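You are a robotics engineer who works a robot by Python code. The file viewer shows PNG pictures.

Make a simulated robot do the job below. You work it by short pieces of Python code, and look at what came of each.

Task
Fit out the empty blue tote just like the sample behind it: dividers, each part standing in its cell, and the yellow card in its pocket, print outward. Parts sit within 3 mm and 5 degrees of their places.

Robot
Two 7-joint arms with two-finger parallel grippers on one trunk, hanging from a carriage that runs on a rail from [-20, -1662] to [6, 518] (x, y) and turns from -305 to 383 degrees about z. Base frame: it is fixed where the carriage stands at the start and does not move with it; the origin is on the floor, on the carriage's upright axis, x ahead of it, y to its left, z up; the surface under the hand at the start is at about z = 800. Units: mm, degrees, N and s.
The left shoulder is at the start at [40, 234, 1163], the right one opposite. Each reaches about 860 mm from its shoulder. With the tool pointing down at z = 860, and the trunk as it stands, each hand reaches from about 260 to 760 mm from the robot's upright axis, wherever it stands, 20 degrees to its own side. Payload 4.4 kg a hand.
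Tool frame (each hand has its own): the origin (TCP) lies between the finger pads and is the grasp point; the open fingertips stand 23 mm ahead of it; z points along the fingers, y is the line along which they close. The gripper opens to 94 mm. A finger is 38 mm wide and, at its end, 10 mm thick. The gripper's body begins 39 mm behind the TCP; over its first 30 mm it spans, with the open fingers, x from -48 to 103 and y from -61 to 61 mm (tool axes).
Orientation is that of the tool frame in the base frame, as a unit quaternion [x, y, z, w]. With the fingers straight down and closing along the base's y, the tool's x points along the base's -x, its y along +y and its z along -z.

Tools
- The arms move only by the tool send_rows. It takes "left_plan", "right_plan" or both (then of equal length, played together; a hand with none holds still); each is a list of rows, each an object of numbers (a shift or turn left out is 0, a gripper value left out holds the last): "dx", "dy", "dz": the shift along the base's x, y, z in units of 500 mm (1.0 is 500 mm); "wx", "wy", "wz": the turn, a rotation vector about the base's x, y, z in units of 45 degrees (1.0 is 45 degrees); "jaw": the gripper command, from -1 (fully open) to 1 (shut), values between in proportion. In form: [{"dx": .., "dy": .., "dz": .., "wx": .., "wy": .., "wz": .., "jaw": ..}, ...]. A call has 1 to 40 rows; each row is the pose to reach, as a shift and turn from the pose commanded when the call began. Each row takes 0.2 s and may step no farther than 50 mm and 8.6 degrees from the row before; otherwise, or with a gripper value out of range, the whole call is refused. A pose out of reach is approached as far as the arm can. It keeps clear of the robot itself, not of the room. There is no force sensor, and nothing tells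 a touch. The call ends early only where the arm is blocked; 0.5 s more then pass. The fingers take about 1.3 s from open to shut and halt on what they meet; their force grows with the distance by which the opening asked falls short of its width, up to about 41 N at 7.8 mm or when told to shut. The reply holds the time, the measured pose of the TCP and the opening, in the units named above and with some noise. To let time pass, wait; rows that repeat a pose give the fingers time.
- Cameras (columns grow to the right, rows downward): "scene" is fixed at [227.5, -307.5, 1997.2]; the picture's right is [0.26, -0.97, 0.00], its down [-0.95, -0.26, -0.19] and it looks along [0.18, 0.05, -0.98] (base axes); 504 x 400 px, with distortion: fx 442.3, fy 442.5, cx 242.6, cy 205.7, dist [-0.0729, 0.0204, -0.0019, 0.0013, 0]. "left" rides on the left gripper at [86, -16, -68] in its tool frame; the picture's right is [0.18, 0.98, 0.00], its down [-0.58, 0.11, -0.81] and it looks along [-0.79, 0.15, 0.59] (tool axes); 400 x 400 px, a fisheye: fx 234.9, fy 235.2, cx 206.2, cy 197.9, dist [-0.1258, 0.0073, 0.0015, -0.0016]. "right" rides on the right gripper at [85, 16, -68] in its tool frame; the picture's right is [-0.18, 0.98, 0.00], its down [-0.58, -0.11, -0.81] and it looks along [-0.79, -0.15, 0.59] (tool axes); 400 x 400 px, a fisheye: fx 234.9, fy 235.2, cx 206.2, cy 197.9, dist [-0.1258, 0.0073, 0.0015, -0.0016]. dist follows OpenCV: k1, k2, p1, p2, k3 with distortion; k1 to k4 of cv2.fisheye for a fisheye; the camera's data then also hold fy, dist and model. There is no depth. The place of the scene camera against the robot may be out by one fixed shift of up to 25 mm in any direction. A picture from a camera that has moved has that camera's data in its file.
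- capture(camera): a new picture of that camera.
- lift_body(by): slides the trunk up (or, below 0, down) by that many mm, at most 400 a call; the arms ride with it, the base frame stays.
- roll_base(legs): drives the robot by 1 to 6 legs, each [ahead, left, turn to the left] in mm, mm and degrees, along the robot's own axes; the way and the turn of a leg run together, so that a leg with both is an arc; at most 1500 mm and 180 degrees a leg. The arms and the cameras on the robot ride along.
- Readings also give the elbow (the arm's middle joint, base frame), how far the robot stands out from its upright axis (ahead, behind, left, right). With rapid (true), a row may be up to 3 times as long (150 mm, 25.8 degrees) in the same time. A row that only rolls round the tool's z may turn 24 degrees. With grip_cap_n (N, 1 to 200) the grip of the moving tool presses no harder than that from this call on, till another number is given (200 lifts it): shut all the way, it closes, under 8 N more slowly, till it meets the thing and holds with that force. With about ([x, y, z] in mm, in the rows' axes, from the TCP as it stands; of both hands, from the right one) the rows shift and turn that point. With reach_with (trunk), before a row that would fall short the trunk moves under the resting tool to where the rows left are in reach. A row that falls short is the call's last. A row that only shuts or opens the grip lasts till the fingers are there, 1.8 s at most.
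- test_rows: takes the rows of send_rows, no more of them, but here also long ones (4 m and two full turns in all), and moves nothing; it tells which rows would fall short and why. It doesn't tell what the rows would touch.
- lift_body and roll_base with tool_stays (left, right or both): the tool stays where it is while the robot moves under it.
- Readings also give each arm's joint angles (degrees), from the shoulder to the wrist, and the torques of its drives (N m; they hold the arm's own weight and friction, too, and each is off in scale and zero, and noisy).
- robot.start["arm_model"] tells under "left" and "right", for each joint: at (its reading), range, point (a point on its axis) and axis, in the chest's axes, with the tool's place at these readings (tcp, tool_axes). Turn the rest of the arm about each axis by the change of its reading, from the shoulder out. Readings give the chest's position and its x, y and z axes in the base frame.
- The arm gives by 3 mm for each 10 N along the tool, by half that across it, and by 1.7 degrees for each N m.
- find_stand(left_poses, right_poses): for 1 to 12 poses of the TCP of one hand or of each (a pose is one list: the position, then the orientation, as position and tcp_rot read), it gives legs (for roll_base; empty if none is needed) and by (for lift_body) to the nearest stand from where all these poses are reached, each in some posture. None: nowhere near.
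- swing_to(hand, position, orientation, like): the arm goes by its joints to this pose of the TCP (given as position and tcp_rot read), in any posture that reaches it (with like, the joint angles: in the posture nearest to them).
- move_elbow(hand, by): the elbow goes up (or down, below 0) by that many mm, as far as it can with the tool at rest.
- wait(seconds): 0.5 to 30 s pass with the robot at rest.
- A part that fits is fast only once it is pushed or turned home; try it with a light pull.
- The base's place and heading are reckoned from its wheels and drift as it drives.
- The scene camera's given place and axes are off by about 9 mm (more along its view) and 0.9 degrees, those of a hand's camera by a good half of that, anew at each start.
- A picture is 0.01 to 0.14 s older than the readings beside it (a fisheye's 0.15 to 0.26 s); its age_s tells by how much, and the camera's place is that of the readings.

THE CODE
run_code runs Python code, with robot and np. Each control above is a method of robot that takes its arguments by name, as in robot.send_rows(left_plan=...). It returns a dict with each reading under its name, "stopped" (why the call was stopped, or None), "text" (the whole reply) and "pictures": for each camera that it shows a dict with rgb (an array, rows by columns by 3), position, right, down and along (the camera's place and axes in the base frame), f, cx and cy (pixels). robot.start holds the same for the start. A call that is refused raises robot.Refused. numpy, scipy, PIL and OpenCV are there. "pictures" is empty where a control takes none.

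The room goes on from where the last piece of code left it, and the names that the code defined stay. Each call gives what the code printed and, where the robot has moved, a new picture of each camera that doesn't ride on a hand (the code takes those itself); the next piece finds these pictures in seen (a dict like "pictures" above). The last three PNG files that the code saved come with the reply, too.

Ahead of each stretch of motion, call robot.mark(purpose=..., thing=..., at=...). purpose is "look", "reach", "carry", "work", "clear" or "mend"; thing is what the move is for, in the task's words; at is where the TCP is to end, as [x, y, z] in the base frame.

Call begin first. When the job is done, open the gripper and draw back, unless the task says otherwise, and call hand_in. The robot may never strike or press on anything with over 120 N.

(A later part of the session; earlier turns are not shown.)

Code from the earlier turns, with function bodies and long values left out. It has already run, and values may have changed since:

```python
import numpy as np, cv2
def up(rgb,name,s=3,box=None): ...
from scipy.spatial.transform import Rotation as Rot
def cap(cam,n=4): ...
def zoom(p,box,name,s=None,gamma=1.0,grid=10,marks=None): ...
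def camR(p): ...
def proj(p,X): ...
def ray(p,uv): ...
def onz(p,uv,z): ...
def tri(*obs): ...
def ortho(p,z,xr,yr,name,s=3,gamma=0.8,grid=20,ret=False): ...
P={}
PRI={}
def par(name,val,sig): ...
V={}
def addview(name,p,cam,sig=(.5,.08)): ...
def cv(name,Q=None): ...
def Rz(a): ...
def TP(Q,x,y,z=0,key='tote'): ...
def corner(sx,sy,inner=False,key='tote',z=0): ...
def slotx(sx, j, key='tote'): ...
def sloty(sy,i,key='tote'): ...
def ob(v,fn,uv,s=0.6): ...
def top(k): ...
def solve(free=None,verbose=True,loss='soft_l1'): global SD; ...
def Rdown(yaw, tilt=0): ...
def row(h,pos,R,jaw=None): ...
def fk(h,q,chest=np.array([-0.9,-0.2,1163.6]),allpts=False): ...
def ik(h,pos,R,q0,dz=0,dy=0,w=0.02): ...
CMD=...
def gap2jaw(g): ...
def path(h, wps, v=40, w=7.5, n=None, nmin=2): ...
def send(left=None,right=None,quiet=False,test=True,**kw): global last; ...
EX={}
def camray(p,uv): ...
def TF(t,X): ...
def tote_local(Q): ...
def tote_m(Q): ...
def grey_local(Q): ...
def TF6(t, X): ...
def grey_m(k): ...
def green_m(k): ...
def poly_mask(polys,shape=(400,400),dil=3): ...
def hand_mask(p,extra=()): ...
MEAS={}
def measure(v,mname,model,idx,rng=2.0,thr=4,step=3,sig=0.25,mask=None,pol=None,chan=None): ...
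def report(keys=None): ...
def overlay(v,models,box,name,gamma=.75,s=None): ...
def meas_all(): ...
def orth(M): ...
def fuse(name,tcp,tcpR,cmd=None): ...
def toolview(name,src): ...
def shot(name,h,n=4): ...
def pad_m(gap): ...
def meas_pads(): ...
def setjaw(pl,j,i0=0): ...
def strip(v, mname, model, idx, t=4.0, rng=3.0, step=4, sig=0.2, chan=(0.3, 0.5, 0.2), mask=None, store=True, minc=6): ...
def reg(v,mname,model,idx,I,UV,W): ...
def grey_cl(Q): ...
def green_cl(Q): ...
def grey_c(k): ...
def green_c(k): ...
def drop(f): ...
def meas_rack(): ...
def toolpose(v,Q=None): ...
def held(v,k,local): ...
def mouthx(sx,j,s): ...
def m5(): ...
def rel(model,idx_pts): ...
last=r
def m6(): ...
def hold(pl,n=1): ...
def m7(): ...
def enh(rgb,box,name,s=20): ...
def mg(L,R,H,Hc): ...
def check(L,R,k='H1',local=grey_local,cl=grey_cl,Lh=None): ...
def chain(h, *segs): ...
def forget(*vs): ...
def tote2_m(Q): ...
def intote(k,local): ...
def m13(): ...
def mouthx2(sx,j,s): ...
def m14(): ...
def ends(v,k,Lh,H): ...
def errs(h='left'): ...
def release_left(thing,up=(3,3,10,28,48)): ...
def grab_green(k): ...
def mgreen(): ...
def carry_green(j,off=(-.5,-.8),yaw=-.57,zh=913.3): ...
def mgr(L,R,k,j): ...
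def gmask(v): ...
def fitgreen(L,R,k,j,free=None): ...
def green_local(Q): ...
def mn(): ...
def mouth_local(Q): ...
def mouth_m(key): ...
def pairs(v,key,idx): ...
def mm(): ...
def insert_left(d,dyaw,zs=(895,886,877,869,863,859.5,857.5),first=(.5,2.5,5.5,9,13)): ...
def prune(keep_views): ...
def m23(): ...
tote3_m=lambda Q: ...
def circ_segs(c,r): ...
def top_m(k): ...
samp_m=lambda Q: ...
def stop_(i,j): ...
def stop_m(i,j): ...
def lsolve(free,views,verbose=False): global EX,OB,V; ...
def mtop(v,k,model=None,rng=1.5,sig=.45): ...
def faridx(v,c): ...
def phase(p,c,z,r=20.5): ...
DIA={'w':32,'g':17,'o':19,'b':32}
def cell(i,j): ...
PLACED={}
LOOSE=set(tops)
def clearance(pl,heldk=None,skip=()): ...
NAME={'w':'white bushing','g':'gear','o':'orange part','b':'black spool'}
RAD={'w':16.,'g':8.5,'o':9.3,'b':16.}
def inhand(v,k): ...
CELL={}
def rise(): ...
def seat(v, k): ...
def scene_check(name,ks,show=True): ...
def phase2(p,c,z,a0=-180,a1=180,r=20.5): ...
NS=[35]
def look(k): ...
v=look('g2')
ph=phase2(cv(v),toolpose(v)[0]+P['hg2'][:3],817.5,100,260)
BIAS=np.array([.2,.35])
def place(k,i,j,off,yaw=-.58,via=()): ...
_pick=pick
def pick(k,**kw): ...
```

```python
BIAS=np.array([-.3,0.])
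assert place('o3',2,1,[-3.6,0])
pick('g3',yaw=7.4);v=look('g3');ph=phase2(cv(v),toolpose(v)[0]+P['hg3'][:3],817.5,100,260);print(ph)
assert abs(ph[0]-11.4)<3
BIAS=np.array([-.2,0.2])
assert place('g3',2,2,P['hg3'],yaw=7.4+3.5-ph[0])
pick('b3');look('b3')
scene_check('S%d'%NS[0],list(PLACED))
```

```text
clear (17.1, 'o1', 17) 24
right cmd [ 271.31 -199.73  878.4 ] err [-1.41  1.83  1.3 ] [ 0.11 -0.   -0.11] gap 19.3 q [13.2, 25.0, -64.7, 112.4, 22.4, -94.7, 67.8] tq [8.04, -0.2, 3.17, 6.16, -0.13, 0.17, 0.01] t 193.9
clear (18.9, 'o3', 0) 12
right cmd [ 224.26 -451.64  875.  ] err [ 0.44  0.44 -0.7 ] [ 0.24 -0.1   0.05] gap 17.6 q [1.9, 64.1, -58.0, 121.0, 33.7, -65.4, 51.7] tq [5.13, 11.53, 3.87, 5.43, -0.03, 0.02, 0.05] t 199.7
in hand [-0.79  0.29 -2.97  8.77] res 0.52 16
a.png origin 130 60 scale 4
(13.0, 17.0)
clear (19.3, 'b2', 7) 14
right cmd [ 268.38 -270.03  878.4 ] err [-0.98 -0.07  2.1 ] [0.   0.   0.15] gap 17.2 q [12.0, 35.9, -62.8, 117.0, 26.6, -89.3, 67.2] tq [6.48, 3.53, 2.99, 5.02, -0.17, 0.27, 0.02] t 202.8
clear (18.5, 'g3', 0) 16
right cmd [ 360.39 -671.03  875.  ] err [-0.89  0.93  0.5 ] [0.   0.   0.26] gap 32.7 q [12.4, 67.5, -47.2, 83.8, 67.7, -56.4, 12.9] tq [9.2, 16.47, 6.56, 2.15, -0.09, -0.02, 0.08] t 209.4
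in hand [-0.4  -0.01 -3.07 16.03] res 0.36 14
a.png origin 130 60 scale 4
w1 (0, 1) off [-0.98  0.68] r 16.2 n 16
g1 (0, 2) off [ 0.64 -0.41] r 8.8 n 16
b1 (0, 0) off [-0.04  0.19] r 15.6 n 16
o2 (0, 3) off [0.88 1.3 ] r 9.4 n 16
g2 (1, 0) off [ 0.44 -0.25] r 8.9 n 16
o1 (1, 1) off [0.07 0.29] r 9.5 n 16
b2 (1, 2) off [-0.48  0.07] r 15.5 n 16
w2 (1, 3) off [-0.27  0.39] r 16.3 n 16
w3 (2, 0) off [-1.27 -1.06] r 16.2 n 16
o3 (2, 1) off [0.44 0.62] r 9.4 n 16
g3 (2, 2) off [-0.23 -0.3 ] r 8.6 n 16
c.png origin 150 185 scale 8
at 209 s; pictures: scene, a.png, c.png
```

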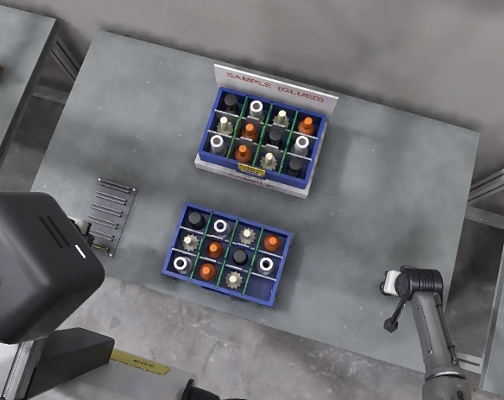

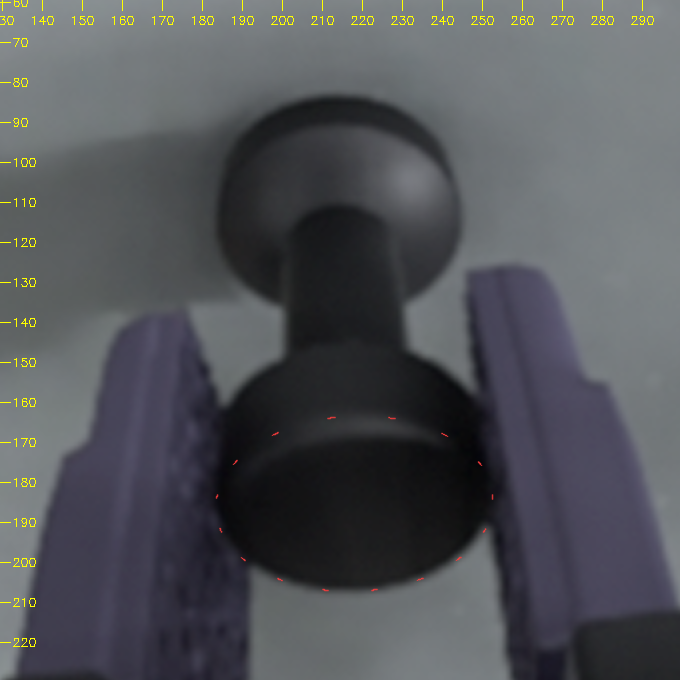

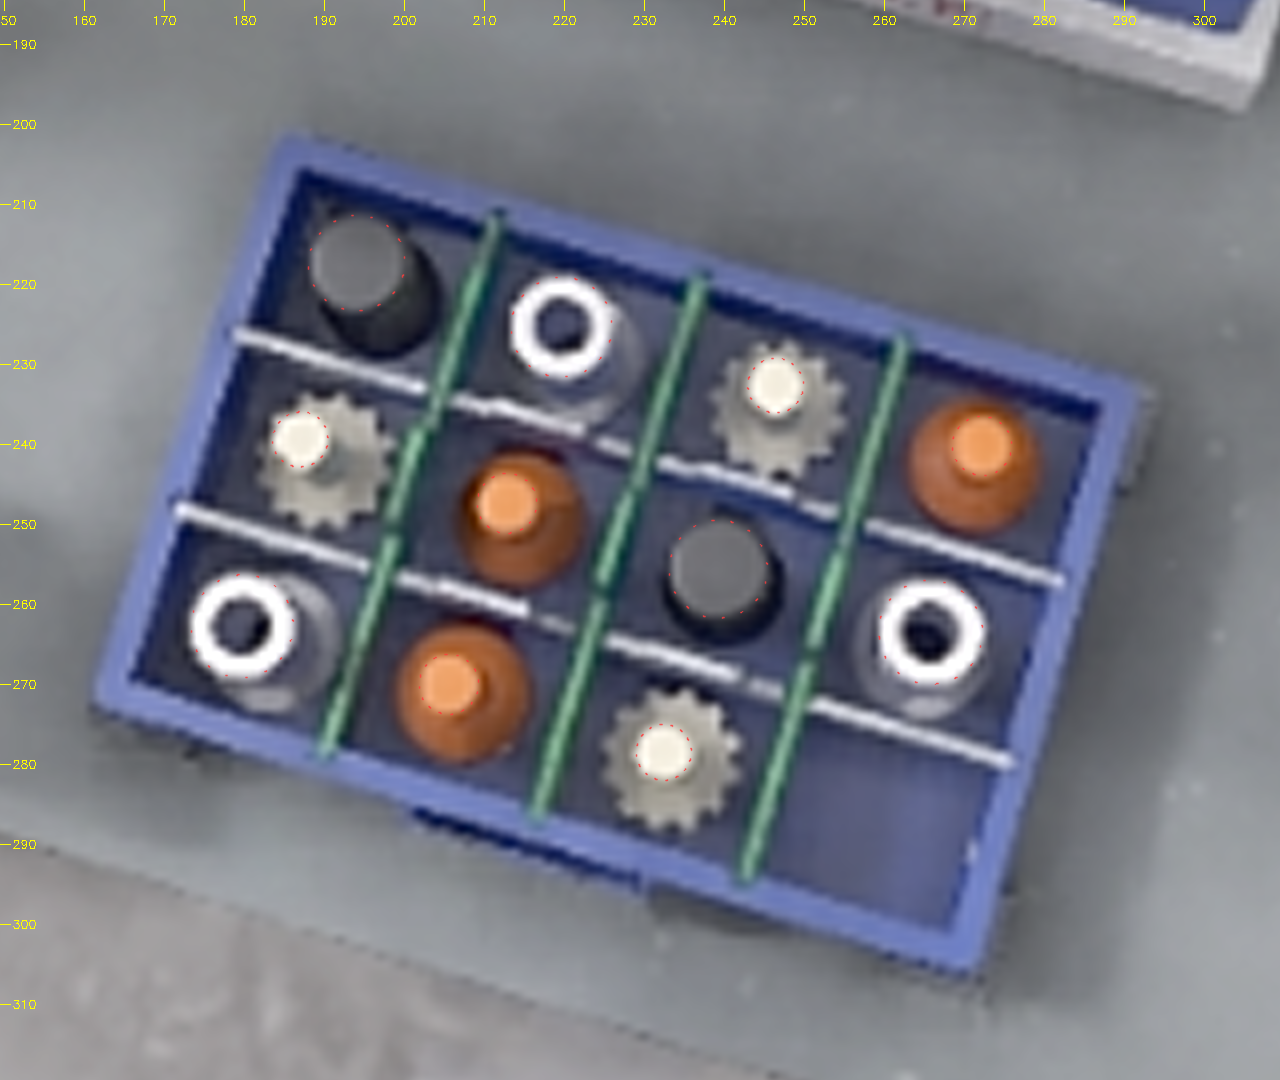

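```python
BIAS=np.array([-.3,0.2])
def place_only(k,i,j,off,yaw=-.58):
    c=CMD['right'][0].copy();Rc=CMD['right'][1];Rt_=Rdown(yaw);off=np.array([.75*off[0],0,0])
    t=np.r_[cell(i,j)-(Rt_*Rc.inv()).apply(off)[:2]-BIAS,878.4]
    robot.mark(purpose='carry',thing=NAME[k[0]],at=list(t))
    u0=(t-c)[:2];u0/=np.linalg.norm(u0)
    wp=[(c+[0,0,40],Rc,None),(np.r_[c[:2]+u0*28,966],Rt_,None),(np.r_[t[:2]-u0*25,971],Rt_,None),(np.r_[t[:2],958],Rt_,None)]
    pl=chain('right',lambda:path('right',wp,v=38),[(np.r_[t[:2],z],Rt_,1.) for z in (946,926,905,890,881.5,878.4)])
    cl=clearance(pl,k);print('clear',cl,len(pl));assert cl[0]>3
    send(right=pl);e,er=errs('right');assert e[2]<4 and np.abs(er).max()<1
    robot.mark(purpose='clear',thing=NAME[k[0]],at=[t[0],t[1],905])
    J=gap2jaw(39);send(right=[(t,Rt_,J),(t+[0,0,8],Rt_,J),(t+[0,0,22],Rt_,J),(t+[0,0,29],Rt_,J),(t+[0,0,30],Rt_,J)]);PLACED[k]=cell(i,j);CELL[k]=(i,j)
place_only('b3',2,3,P['hb3'])
shot('R50','right',8)
overlay('R50',[tote2_m],(0,0,400,250),'a.png',gamma=.6)
zoom(V['R50'],(260,10,400,130),'b.png',gamma=.55)
```

```text
clear (17.4, 'w2', 9) 18
right cmd [ 267.49 -339.93  878.4 ] err [-0.79  0.73  1.5 ] [0.   0.   0.24] gap 32.7 q [11.1, 46.4, -61.4, 119.0, 30.9, -82.1, 63.2] tq [7.37, 6.66, 4.0, 4.79, -0.26, 0.16, 0.02] t 213.3
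right cmd [ 267.49 -339.93  908.4 ] err [-0.49  1.03 -0.3 ] [ 0.11 -0.    0.24] gap 39.5 q [11.8, 47.9, -60.1, 123.8, 32.7, -85.7, 64.4] tq [7.95, 6.09, 4.16, 6.39, -0.02, -0.09, 0.11] t 215.0
a.png origin 0 0 scale 3
b.png origin 260 10 scale 10
at 215 s; pictures: scene, a.png, b.png
```

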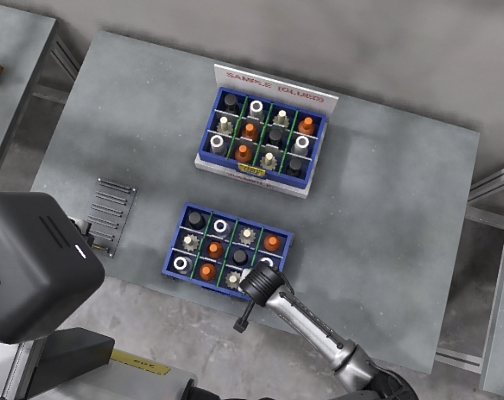

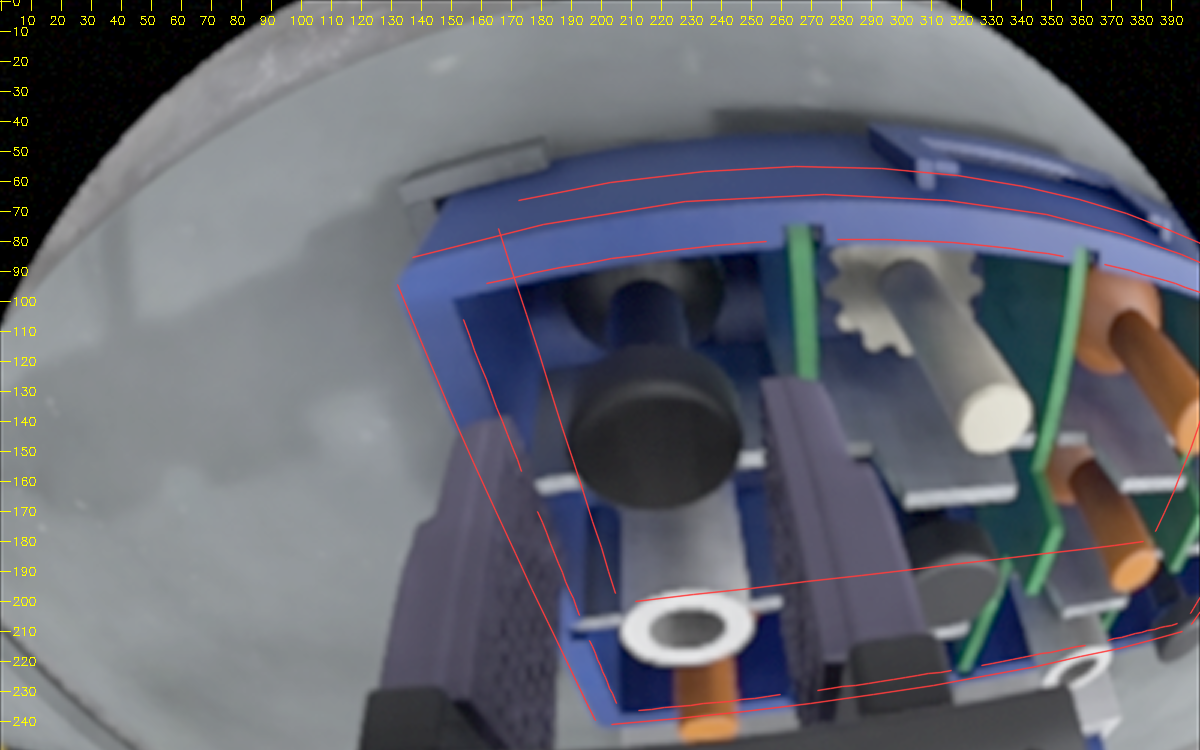

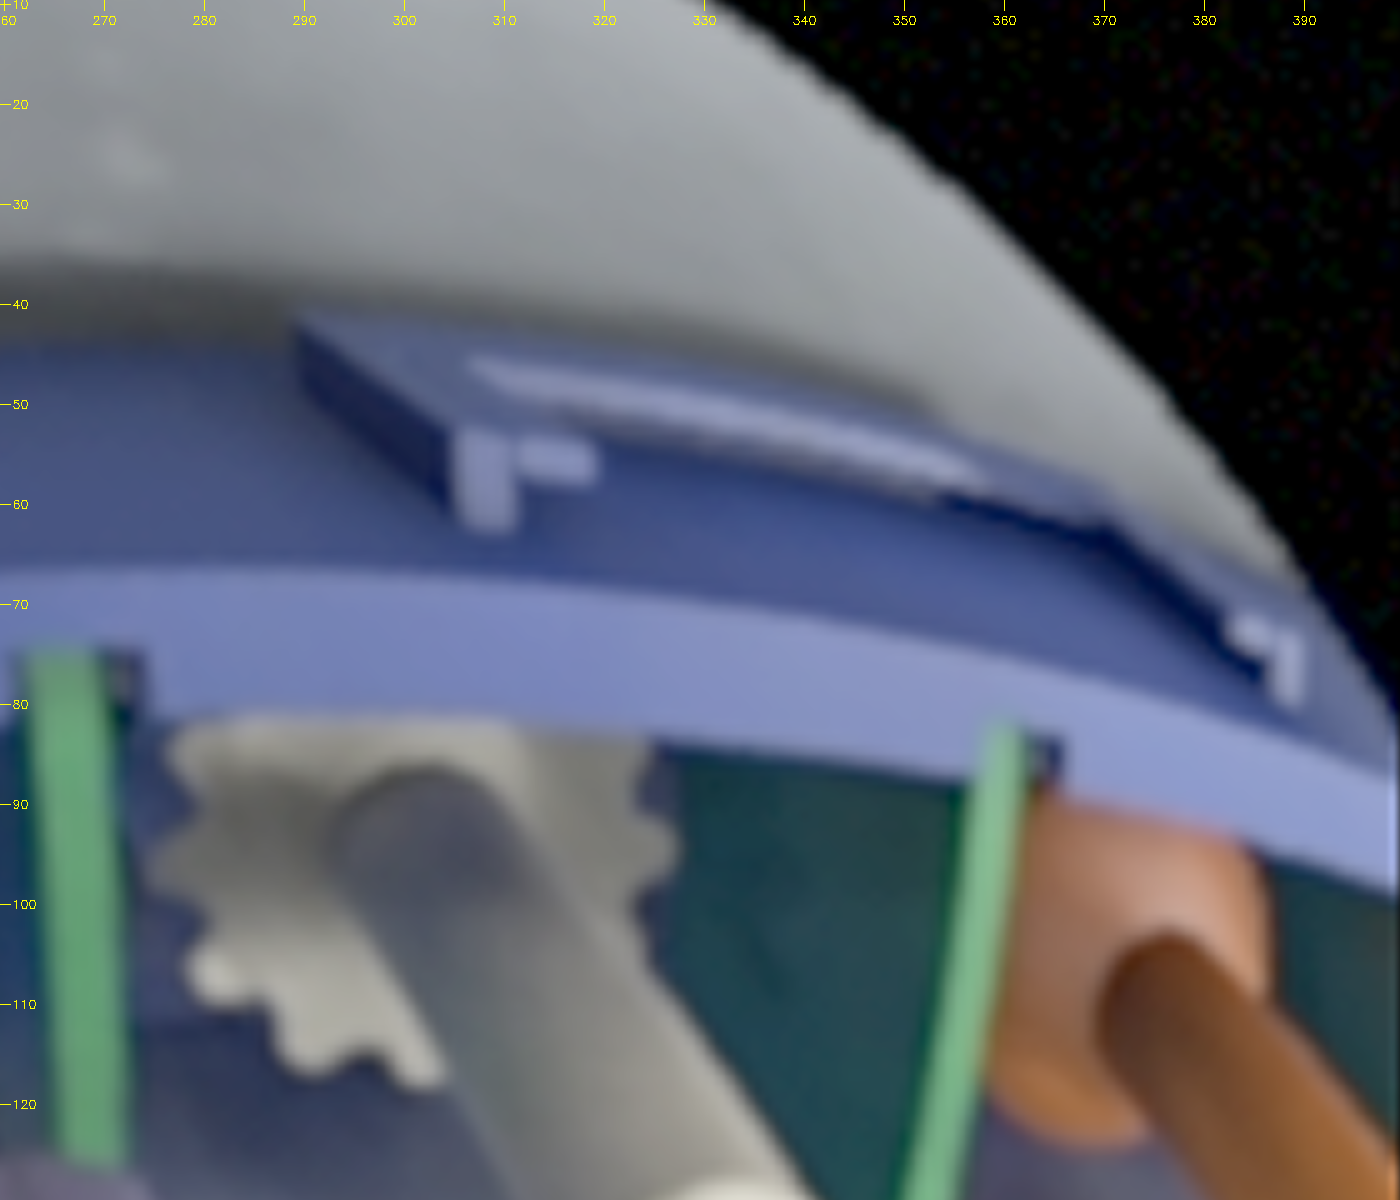

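```python
PRI['v_R50'][1][:]=[1.5,1.5,1.5,.15,.15,.15]
for _ in range(3):
    measure('R50','tote',tote2_m,[1,3,8,9,10,15],rng=3.5,thr=3,mask=gmask('R50'));strip('R50','G2c',intote('G2',grey_cl),[2,3],chan=(1,0,0),rng=3,mask=gmask('R50'))
    measure('R50','mouth',mouth_m('tote2'),[8,10],rng=2,thr=3,sig=.3)
    lsolve(['v_R50'],['R50'])
print(P['v_R50']);report(['R50'])
t=P['tote2'];loc=lambda X:(X-t[:3])@Rz(t[3]);p=cv('R50')
def onwall(p,uv,x):
    o=loc(p['position']);r=ray(p,uv)@Rz(t[3]);return o+r*(x-o[0])/r[0]
for uv in ((305,62.3),(311.5,62.8),(389.8,80.3),(387.3,79.8),(289.5,47.5)): print('wall',uv,onwall(p,uv,-98.5))
zt=onwall(p,(308,62.6),-98.5)[2]
for uv in ((305,52.3),(311,52.5),(311.5,53.3),(319.3,53.8),(319.3,58.2),(311.7,57.6),(382.4,71),(382.6,74.3),(386.3,75.5),(387,72.5),(390,73.5)): print(uv,loc(onz(p,uv,t[2]+zt)))
for uv in ((289.3,41),(306.5,45.3),(357,55.5)): print('front',uv,onwall(p,uv,-105))
# same rail seen from the left camera earlier
p=cv('L21')
for uv in ((316,12.8),(320.5,15),(321.5,9),(314,9.5),(316,6)): print('L21',uv,loc(onz(p,uv,t[2]+zt)))
zoom(V['L21'],(285,0,335,35),'a.png',gamma=.6,s=22)
zoom(V['L6'],(340,155,400,260),'b.png',gamma=.6,s=11)
print(tri((cv('L24'),(145.8,117)),(cv('L28'),(232.3,77.5)),(cv('L16'),(17,124))),tri((cv('L24'),(147,221)),(cv('L28'),(206.8,167.5)),(cv('L16'),(51.5,206.5))))
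```

```text
[-1.43  0.26 -1.03  0.03 -0.15 -0.01]
('R50', 'tote') 1:-0.02(87) 3:-0.11(35) 8:0.11(31) 9:-0.01(24) 10:0.10(10) 15:0.24(11)
('R50', 'G2c') 2:0.10(3) 3:0.20(7)
('R50', 'mouth') 8:0.74(1) 10:1.13(1)
wall (305, 62.3) [-98.5  -41.84  -9.8 ]
wall (311.5, 62.8) [-98.5  -37.08  -9.94]
wall (389.8, 80.3) [-98.5   44.16 -10.66]
wall (387.3, 79.8) [-98.5   38.99  -9.37]
wall (289.5, 47.5) [-98.5  -39.71 -45.52]
(305, 52.3) [-106.16  -41.57   -9.69]
(311, 52.5) [-106.5   -37.3    -9.69]
(311.5, 53.3) [-105.93  -36.97   -9.69]
(319.3, 53.8) [-106.33  -31.19   -9.69]
(319.3, 58.2) [-102.87  -31.29   -9.69]
(311.7, 57.6) [-102.63  -36.94   -9.69]
(382.4, 71) [-105.33   31.65   -9.69]
(382.6, 74.3) [-102.13   32.16   -9.69]
(386.3, 75.5) [-102.35   37.44   -9.69]
(387, 72.5) [-105.69   38.22   -9.69]
(390, 73.5) [-105.99   42.75   -9.69]
front (289.3, 41) [-105.    -39.81  -44.19]
front (306.5, 45.3) [-105.    -29.53  -34.59]
front (357, 55.5) [-105.     20.66  -34.9 ]
L21 (316, 12.8) [-99.24  39.07  -9.69]
L21 (320.5, 15) [-99.47  42.41  -9.69]
L21 (321.5, 9) [-105.54   41.89   -9.69]
L21 (314, 9.5) [-101.27   37.16   -9.69]
L21 (316, 6) [-105.51   37.76   -9.69]
a.png origin 285 0 scale 22
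b.png origin 340 155 scale 11
(array([248.03, 159.67, 861.7 ]), [array([2.7, 2.1]), array([-1.4,  0.3]), array([-0.5, -1.9])]) (array([247.4 ,  88.66, 862.22]), [array([2. , 0.7]), array([-1.3, -0.5]), array([-0.4, -0.1])])
at 215 s; pictures: a.png, b.png
```

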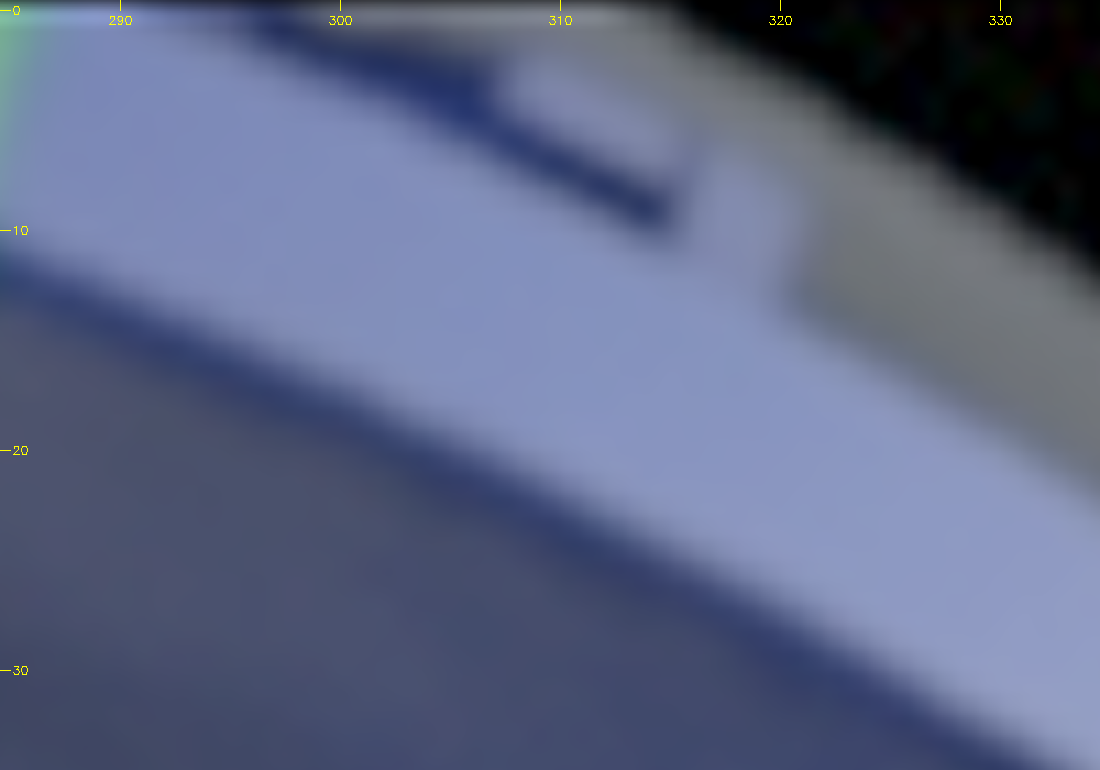

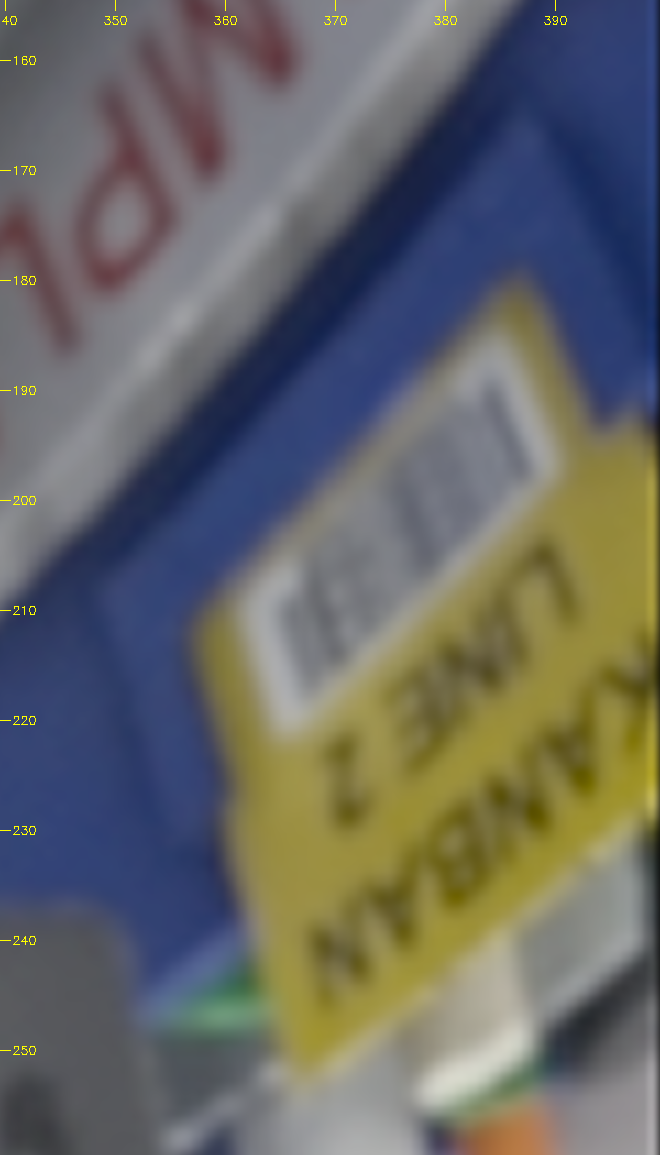

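```python
c=CMD['right'][0].copy();Rc=CMD['right'][1];e_=np.array([330,-520,990.])
robot.mark(purpose='clear',thing='black spool',at=list(e_))
pl=path('right',[(c+[5,-25,28],Rc,None),(e_,Rc,None)],v=42)
send(right=setjaw(pl,-1.,1),grip_cap_n=200)
scene_check('S51',list(PLACED))
for k in ('g1','g2','g3'): print(k,phase2(cv('S51'),cell(*CELL[k])+P['q'+k][:2],821.5))
s=P['samp'];ls=lambda X:(X-s[:3])@Rz(s[3])
a=tri((cv('L0'),(34.5,128.8)),(cv('S28'),(265,169.7)),(cv('L6'),(366.5,253)));b=tri((cv('L0'),(67,128.8)),(cv('S28'),(237.6,162.6)));print(ls(a[0]),a[1],ls(b[0]),b[1])
par('cd',[35.5,2.2,59],[2,.5,2]);par('C',[247.6,123.8,862,-.5,0,0],[3,3,3,2,2,.05])
def card_local(Q):
    w,t,H=Q['cd'];S=[]
    for sx in (1,-1): S.append([[sx*t/2,-w+3,0],[sx*t/2,w-3,0]])      #0,1 top
    for sx in (1,-1):
        for sy in (1,-1): S.append([[sx*t/2,sy*w,-3],[sx*t/2,sy*w,-40]]) #2..5 verticals
    for sy in (1,-1): S.append([[-.2,sy*w,0],[.2,sy*w,0]])             #6,7 top ends
    for sx in (1,-1): S.append([[sx*t/2,-w+4,-H],[sx*t/2,w-4,-H]])     #8,9 bottom
    S.append([[-.2,w,-H],[.2,w,-H]])                                   #10
    return np.array(S,float)
card_m=lambda Q:TF6(Q['C'],card_local(Q))
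PRI['v_L28'][1][:]=[1.5,1.5,1.5,.2,.2,.3]
for _ in range(3):
    measure('L24','C',card_m,[0,1,2,4,6,7],rng=3);measure('L16','C',card_m,[0,1,3,4,7],rng=2);measure('L28','C',card_m,[0,2,6,7],rng=3);measure('L2','C',card_m,[1,3,4,7],rng=2)
    lsolve(['C','cd','v_L24','v_L28'],['L24','L16','L28','L2'])
print(P['C'],SD['C'],P['cd'],SD['cd'],P['v_L24'],P['v_L28'])
overlay('L24',[card_m],(120,50,200,230),'a.png');overlay('L28',[card_m],(180,35,260,180),'b.png')
```

```text
right cmd [ 330. -520.  990.] err [-0.5 -0.1 -0.1] [ 0.23 -0.12  0.12] gap 93.7 q [14.6, 73.6, -47.1, 120.6, 58.8, -72.4, 44.8] tq [8.17, 12.91, 6.18, 4.03, -0.13, -0.09, 0.1] t 217.0
w1 (0, 1) off [-1.    0.68] r 16.2 n 16
g1 (0, 2) off [ 0.58 -0.42] r 8.8 n 16
b1 (0, 0) off [-0.04  0.16] r 15.6 n 16
o2 (0, 3) off [0.87 1.3 ] r 9.4 n 16
g2 (1, 0) off [ 0.45 -0.27] r 8.9 n 16
o1 (1, 1) off [0.08 0.29] r 9.5 n 16
b2 (1, 2) off [-0.47  0.07] r 15.5 n 16
w2 (1, 3) off [-0.24  0.34] r 16.2 n 16
w3 (2, 0) off [-1.24 -1.06] r 16.2 n 16
o3 (2, 1) off [0.44 0.6 ] r 9.4 n 16
g3 (2, 2) off [-0.21 -0.31] r 8.6 n 16
b3 (2, 3) off [0.72 1.68] r 15.6 n 16
c.png origin 150 185 scale 8
g1 (3.6, 12.1)
g2 (3.0, 12.3)
g3 (2.4, 12.9)
[-98.41 -36.41  21.27] [array([ 0.3, -0.2]), array([0.1, 0.1]), array([0.1, 0.4])] [-99.13  36.05  23.55] [array([-0.5, -1. ]), array([-0.2, -0.7])]
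[246.39 121.31 860.98  -0.66   0.07  -0.  ] [0.38 0.42 0.33 0.15 0.3  0.05] [35.26  1.62 59.  ] [0.22 0.09 2.  ] [-0.11  1.21 -0.37  0.06 -0.01 -0.03] [-1.73 -4.32 -2.46  0.04  0.04 -0.02]
a.png origin 120 50 scale 6
b.png origin 180 35 scale 8
at 217 s; pictures: scene, c.png, a.png, b.png
```

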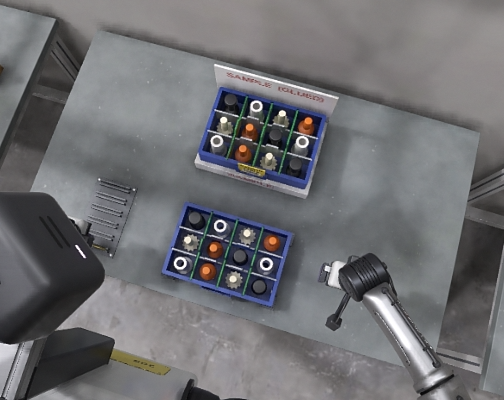

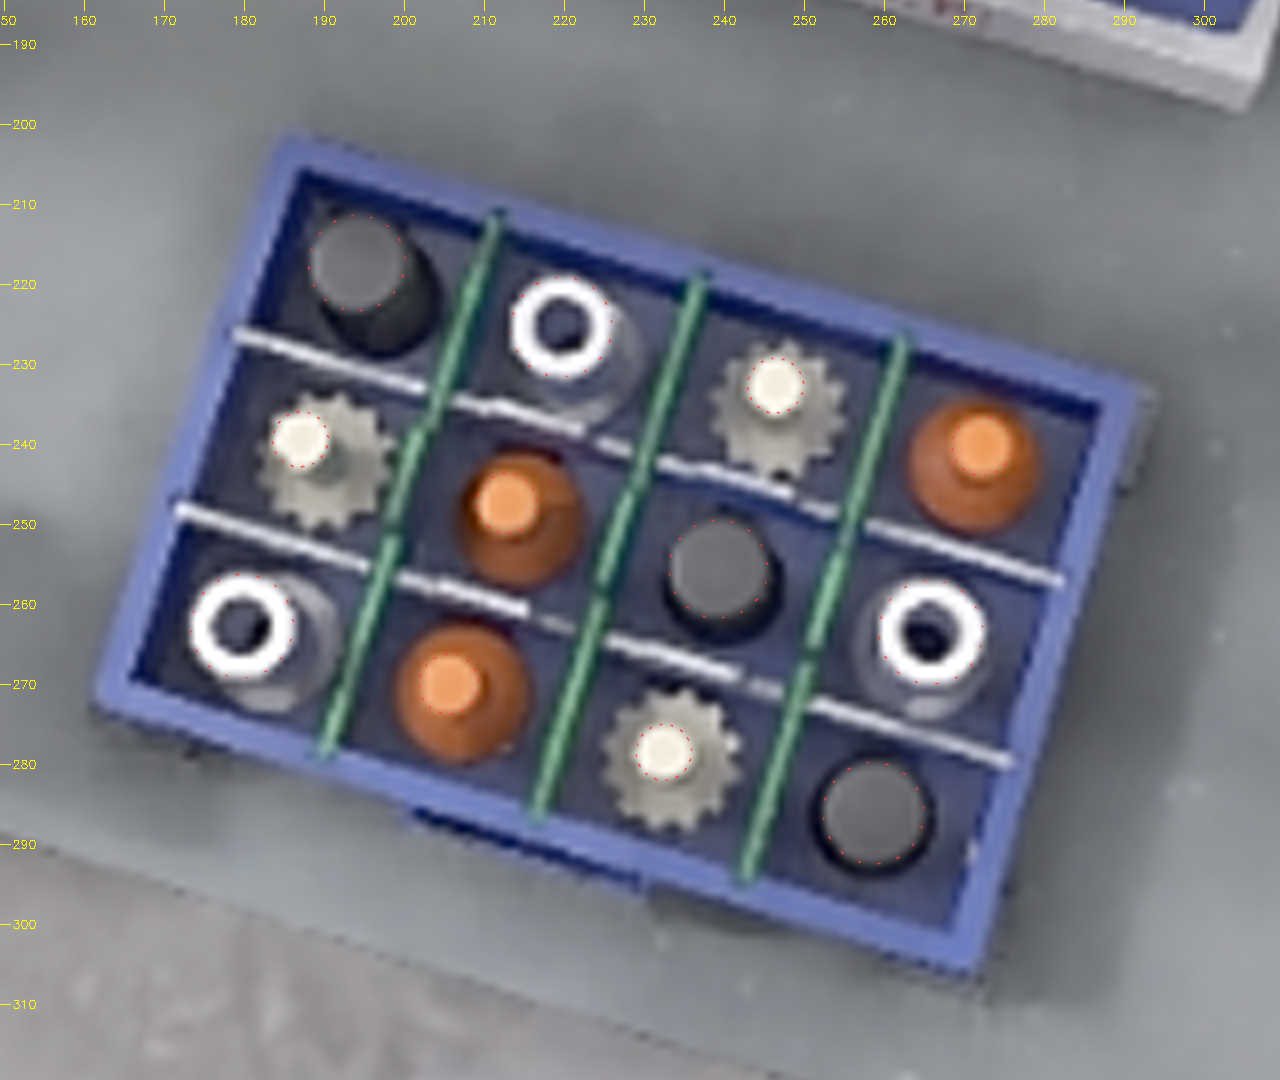

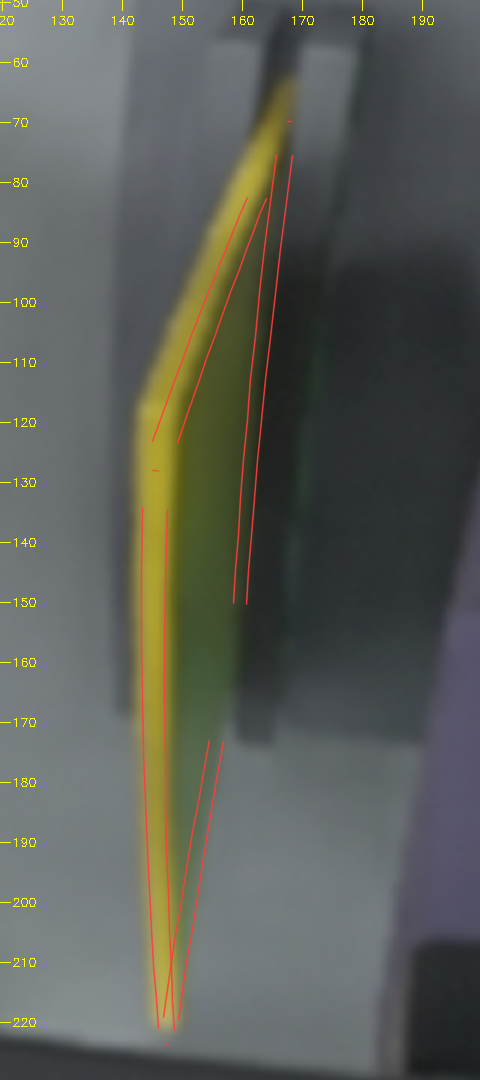

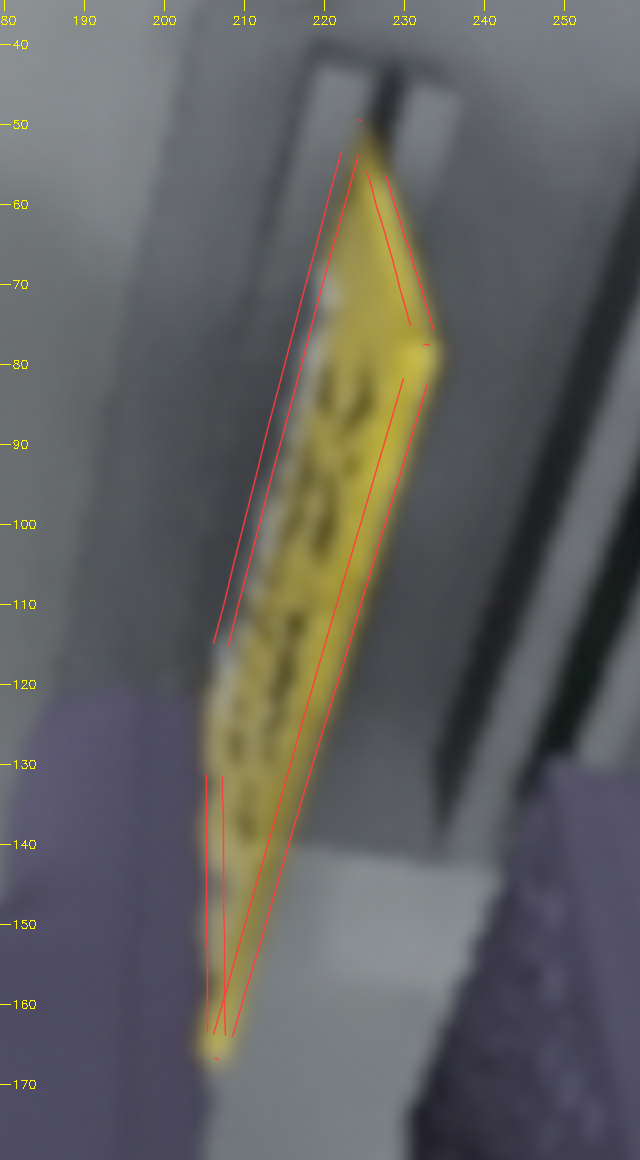

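```python
import inspect
print([k for k in V if k.startswith('L')][-6:])
print(last.keys())
print([ (k,len(MEAS[k][0])) for k in MEAS if 'card' in str(k).lower() or k[1]=='C'])
shot('L60','left',6)
p=cv('L60')
from PIL import Image
Image.fromarray(p['rgb'].astype(np.uint8)).resize((1000,1000),Image.BICUBIC).save('L60.png')
P['C']=np.array([247.5,123.8,862,-0.4,0,0.]);P['cd']=np.array([35.6,2.1,59.])
pp=proj(p,card_m(P).reshape(-1,3));print(pp.round(1))
```

```text
['L23', 'L24', 'L25', 'L26', 'L27', 'L28']
dict_keys(['stopped', 'text', 'clock', 'left_position', 'left_tcp_rot', 'left_finger_gap', 'left_joint angles', 'left_joint torques', 'left_elbow', 'right_position', 'right_tcp_rot', 'right_finger_gap', 'right_joint angles', 'right_joint torques', 'right_elbow', "right joints allow a turn about the tool's z of", 'trunk travel left (down, up)', 'robot x, y, heading', 'stands out', 'chest position', 'chest axes', 'pictures'])
[(('L24', 'C'), 82), (('L16', 'C'), 77), (('L28', 'C'), 36), (('L2', 'C'), 26)]
[[207.4 165.7]
 [230.9  84.5]
 [204.4 165.4]
 [227.1  83.7]
 [231.7  77.8]
 [226.2  58.1]
 [206.6 165.5]
 [206.4 133.3]
 [227.9  77. ]
 [223.1  57.5]
 [203.7 165.1]
 [203.9 133. ]
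 [230.   79.5]
 [230.7  79.6]
 [204.8 168.4]
 [205.4 168.5]
 [207.2 117. ]
 [223.   55.4]
 [204.8 116.6]
 [220.3  54.9]
 [222.5  50.9]
 [223.   51. ]]
at 217 s; pictures: L60.png
```

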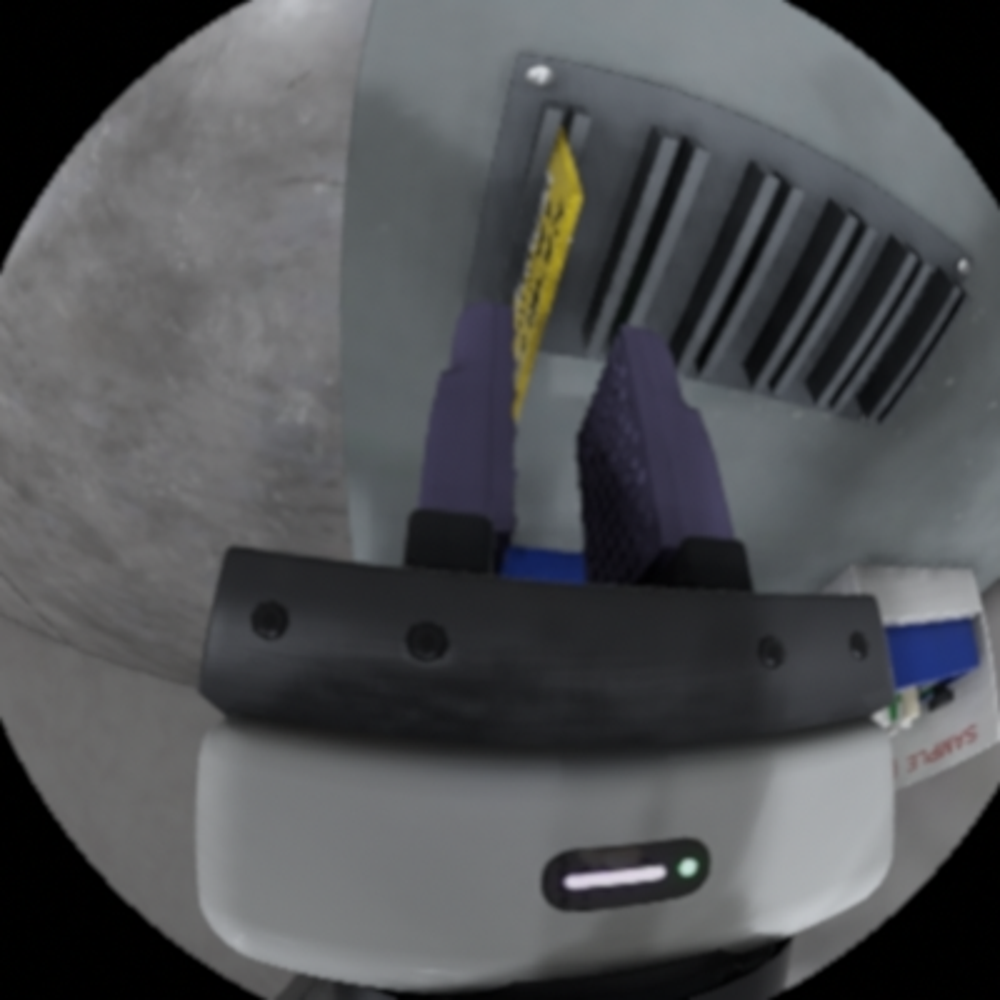

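```python
ims=[]
for v in ['L2','L16','L24','L60']:
    p=cv(v);pp=proj(p,card_m(P).reshape(-1,3));c=(pp.min(0)+pp.max(0))/2;r=max((pp.max(0)-pp.min(0)).max()/2+8,20)
    box=(int(c[0]-r),int(c[1]-r),int(c[0]-r)+int(2*r),int(c[1]-r)+int(2*r))
    overlay(v,[card_m],box,'t.png',s=700/int(2*r))
    im=Image.open('t.png').resize((700,700));ims.append(im.copy());print(v,p['position'],box)
W=Image.new('RGB',(1400,1400))
for i,im in enumerate(ims): W.paste(im,((i%2)*700,(i//2)*700))
W.save('t.png')
```

```text
t.png origin 35 73 scale 8.333333333333334
L2 [ 381.81  282.65 1053.77] (35, 73, 119, 157)
t.png origin -29 60 scale 4.57516339869281
L16 [330.28 205.99 927.88] (-29, 60, 124, 213)
t.png origin 71 58 scale 4.046242774566474
L24 [259.84 208.66 927.16] (71, 58, 244, 231)
t.png origin 150 42 scale 5.2631578947368425
L60 [225.99 207.12 973.39] (150, 42, 283, 175)
at 217 s; pictures: t.png
```

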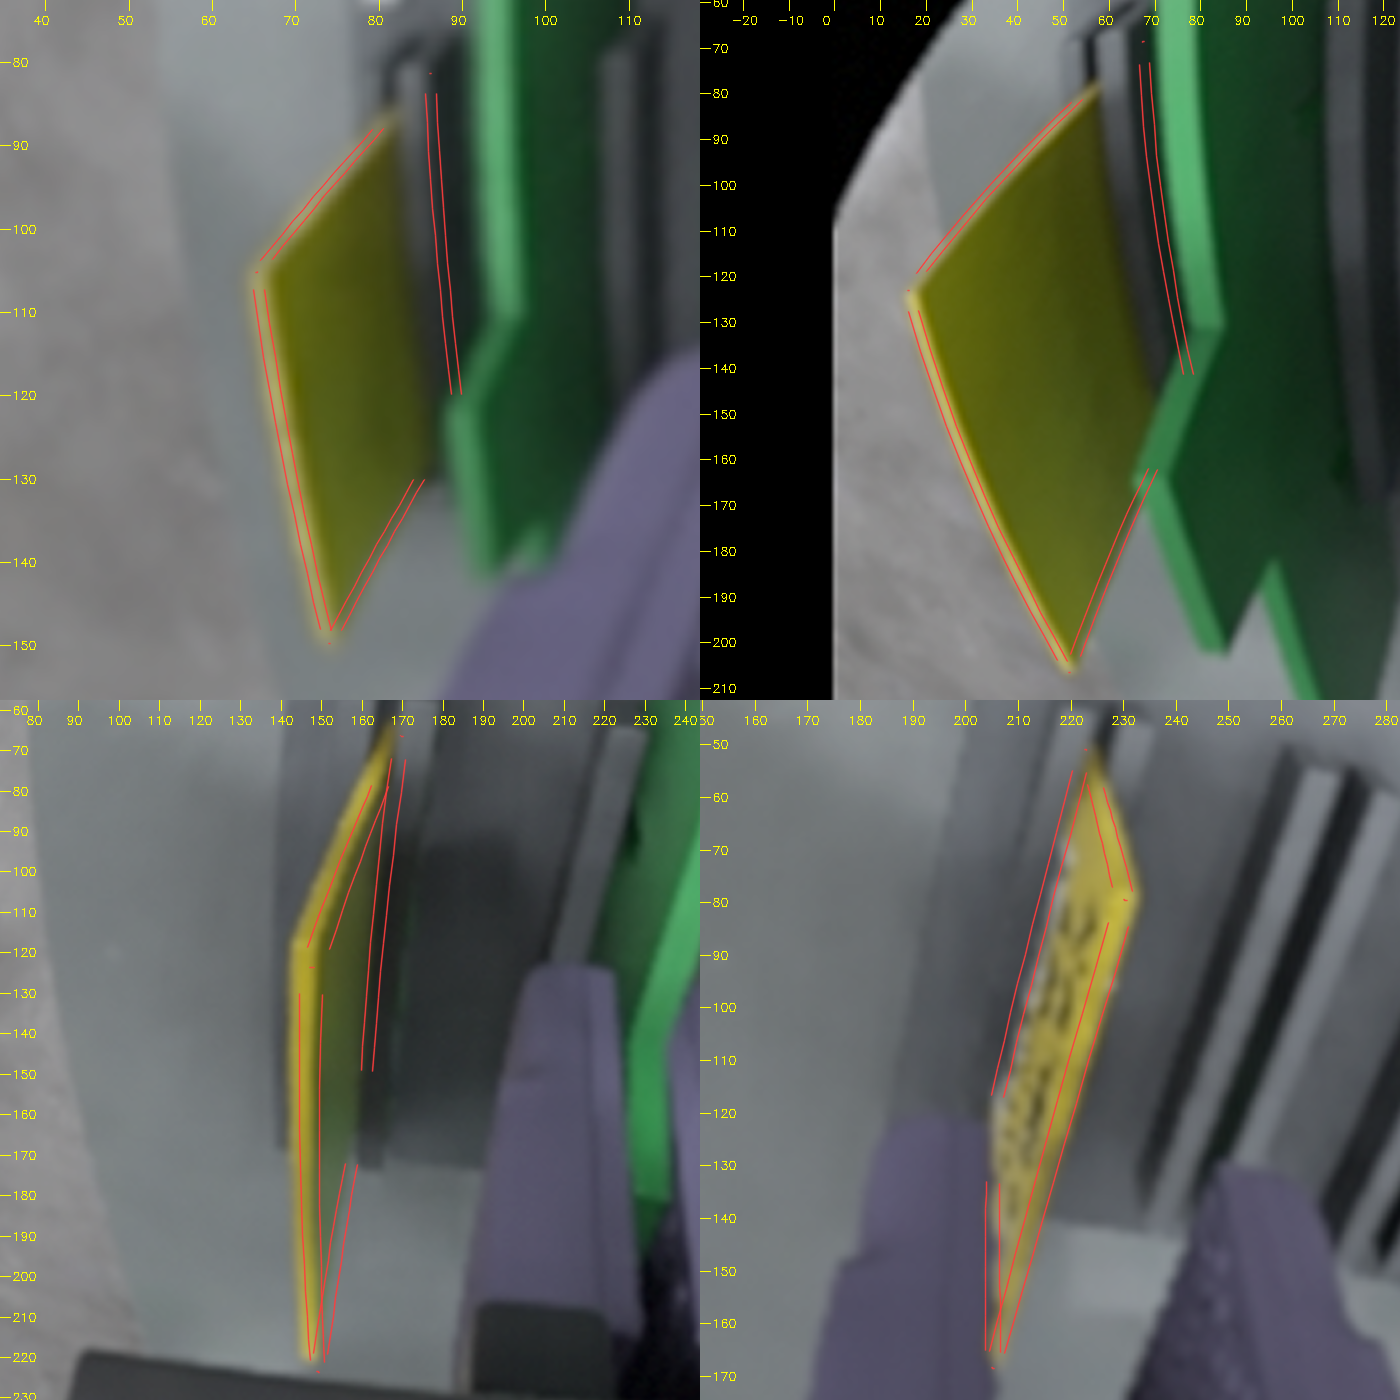

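```python
for k in [('L28','C'),('L24','C'),('L16','C'),('L2','C')]: EX.pop(k,None);MEAS.pop(k,None)
par('C',[247.5,124,861.5,-0.4,0,0],[2,2,2,1,1,.1]);par('cd',[35.6,2.1,59.],[1,.4,1])
ych=[.6,.5,-1.1]
for it in range(3):
    rg=[2.5,1.8,1.3][it]
    measure('L2','C',card_m,[1,4,3,6,7],rng=rg,chan=ych)
    measure('L16','C',card_m,[1,4,3,6,7],rng=rg,chan=ych)
    measure('L24','C',card_m,[1,4,3,7],rng=rg*1.3,chan=ych)
    measure('L60','C',card_m,[0,2,4,7],rng=rg,chan=ych)
    lsolve(['C','cd','v_L60'],['L2','L16','L24','L60']);print(P['C'],P['cd'],P['v_L60'])
report(['L60']);
for k in MEAS:
    if k[1]=='C':
        I,UV,W,model,idx=MEAS[k];r=EX[k](P,{n:cv(n) for n in [k[0]]})*W;print(k,' '.join('%d:%.2f(%d)'%(i,np.median(r[I==i]),(I==i).sum()) for i in np.unique(I)))
ims=[]
for v in ['L2','L16','L24','L60']:
    p=cv(v);pp=proj(p,card_m(P).reshape(-1,3));c=(pp.min(0)+pp.max(0))/2;r=max((pp.max(0)-pp.min(0)).max()/2+8,20)
    box=(int(c[0]-r),int(c[1]-r),int(c[0]-r)+int(2*r),int(c[1]-r)+int(2*r))
    overlay(v,[card_m],box,'t.png',s=700/int(2*r))
    im=Image.open('t.png').resize((700,700));ims.append(im.copy())
W=Image.new('RGB',(1400,1400))
for i,im in enumerate(ims): W.paste(im,((i%2)*700,(i//2)*700))
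W.save('t.png')
print(toolpose('L60')[0],CMD['left'][0],last['left_position'])
```

```text
[246.78 123.1  861.39  -1.99  -0.37   0.15] [35.8   2.41 59.  ] [-0.02  0.18  0.37  0.02 -0.07 -0.36]
[246.73 123.06 861.3   -2.02  -0.49   0.17] [35.84  2.39 59.  ] [ 0.    0.26  0.36  0.02 -0.07 -0.41]
[246.84 123.1  861.36  -2.13  -0.34   0.17] [35.88  2.45 59.  ] [ 0.08  0.29  0.35  0.02 -0.07 -0.34]
('L60', 'C') 0:0.22(27) 2:0.19(6) 4:-0.37(6) 7:-1.39(1)
('L2', 'C') 1:-0.16(13) 3:0.02(6) 4:-0.53(6) 6:-1.25(1) 7:-0.52(1)
('L16', 'C') 1:0.05(27) 3:0.52(7) 4:-0.06(16) 6:-0.27(1) 7:-0.17(1)
('L24', 'C') 1:-0.26(26) 3:-0.68(12) 4:0.77(14)
('L60', 'C') 0:0.22(27) 2:0.19(6) 4:-0.37(6) 7:-1.39(1)
t.png origin 35 73 scale 8.333333333333334
t.png origin -29 60 scale 4.57516339869281
t.png origin 72 58 scale 4.069767441860465
t.png origin 150 43 scale 5.303030303030303
[248.06 124.11 905.3 ] [247.6 123.6 905. ] [248.2, 124.0, 904.4]
at 217 s; pictures: t.png
```

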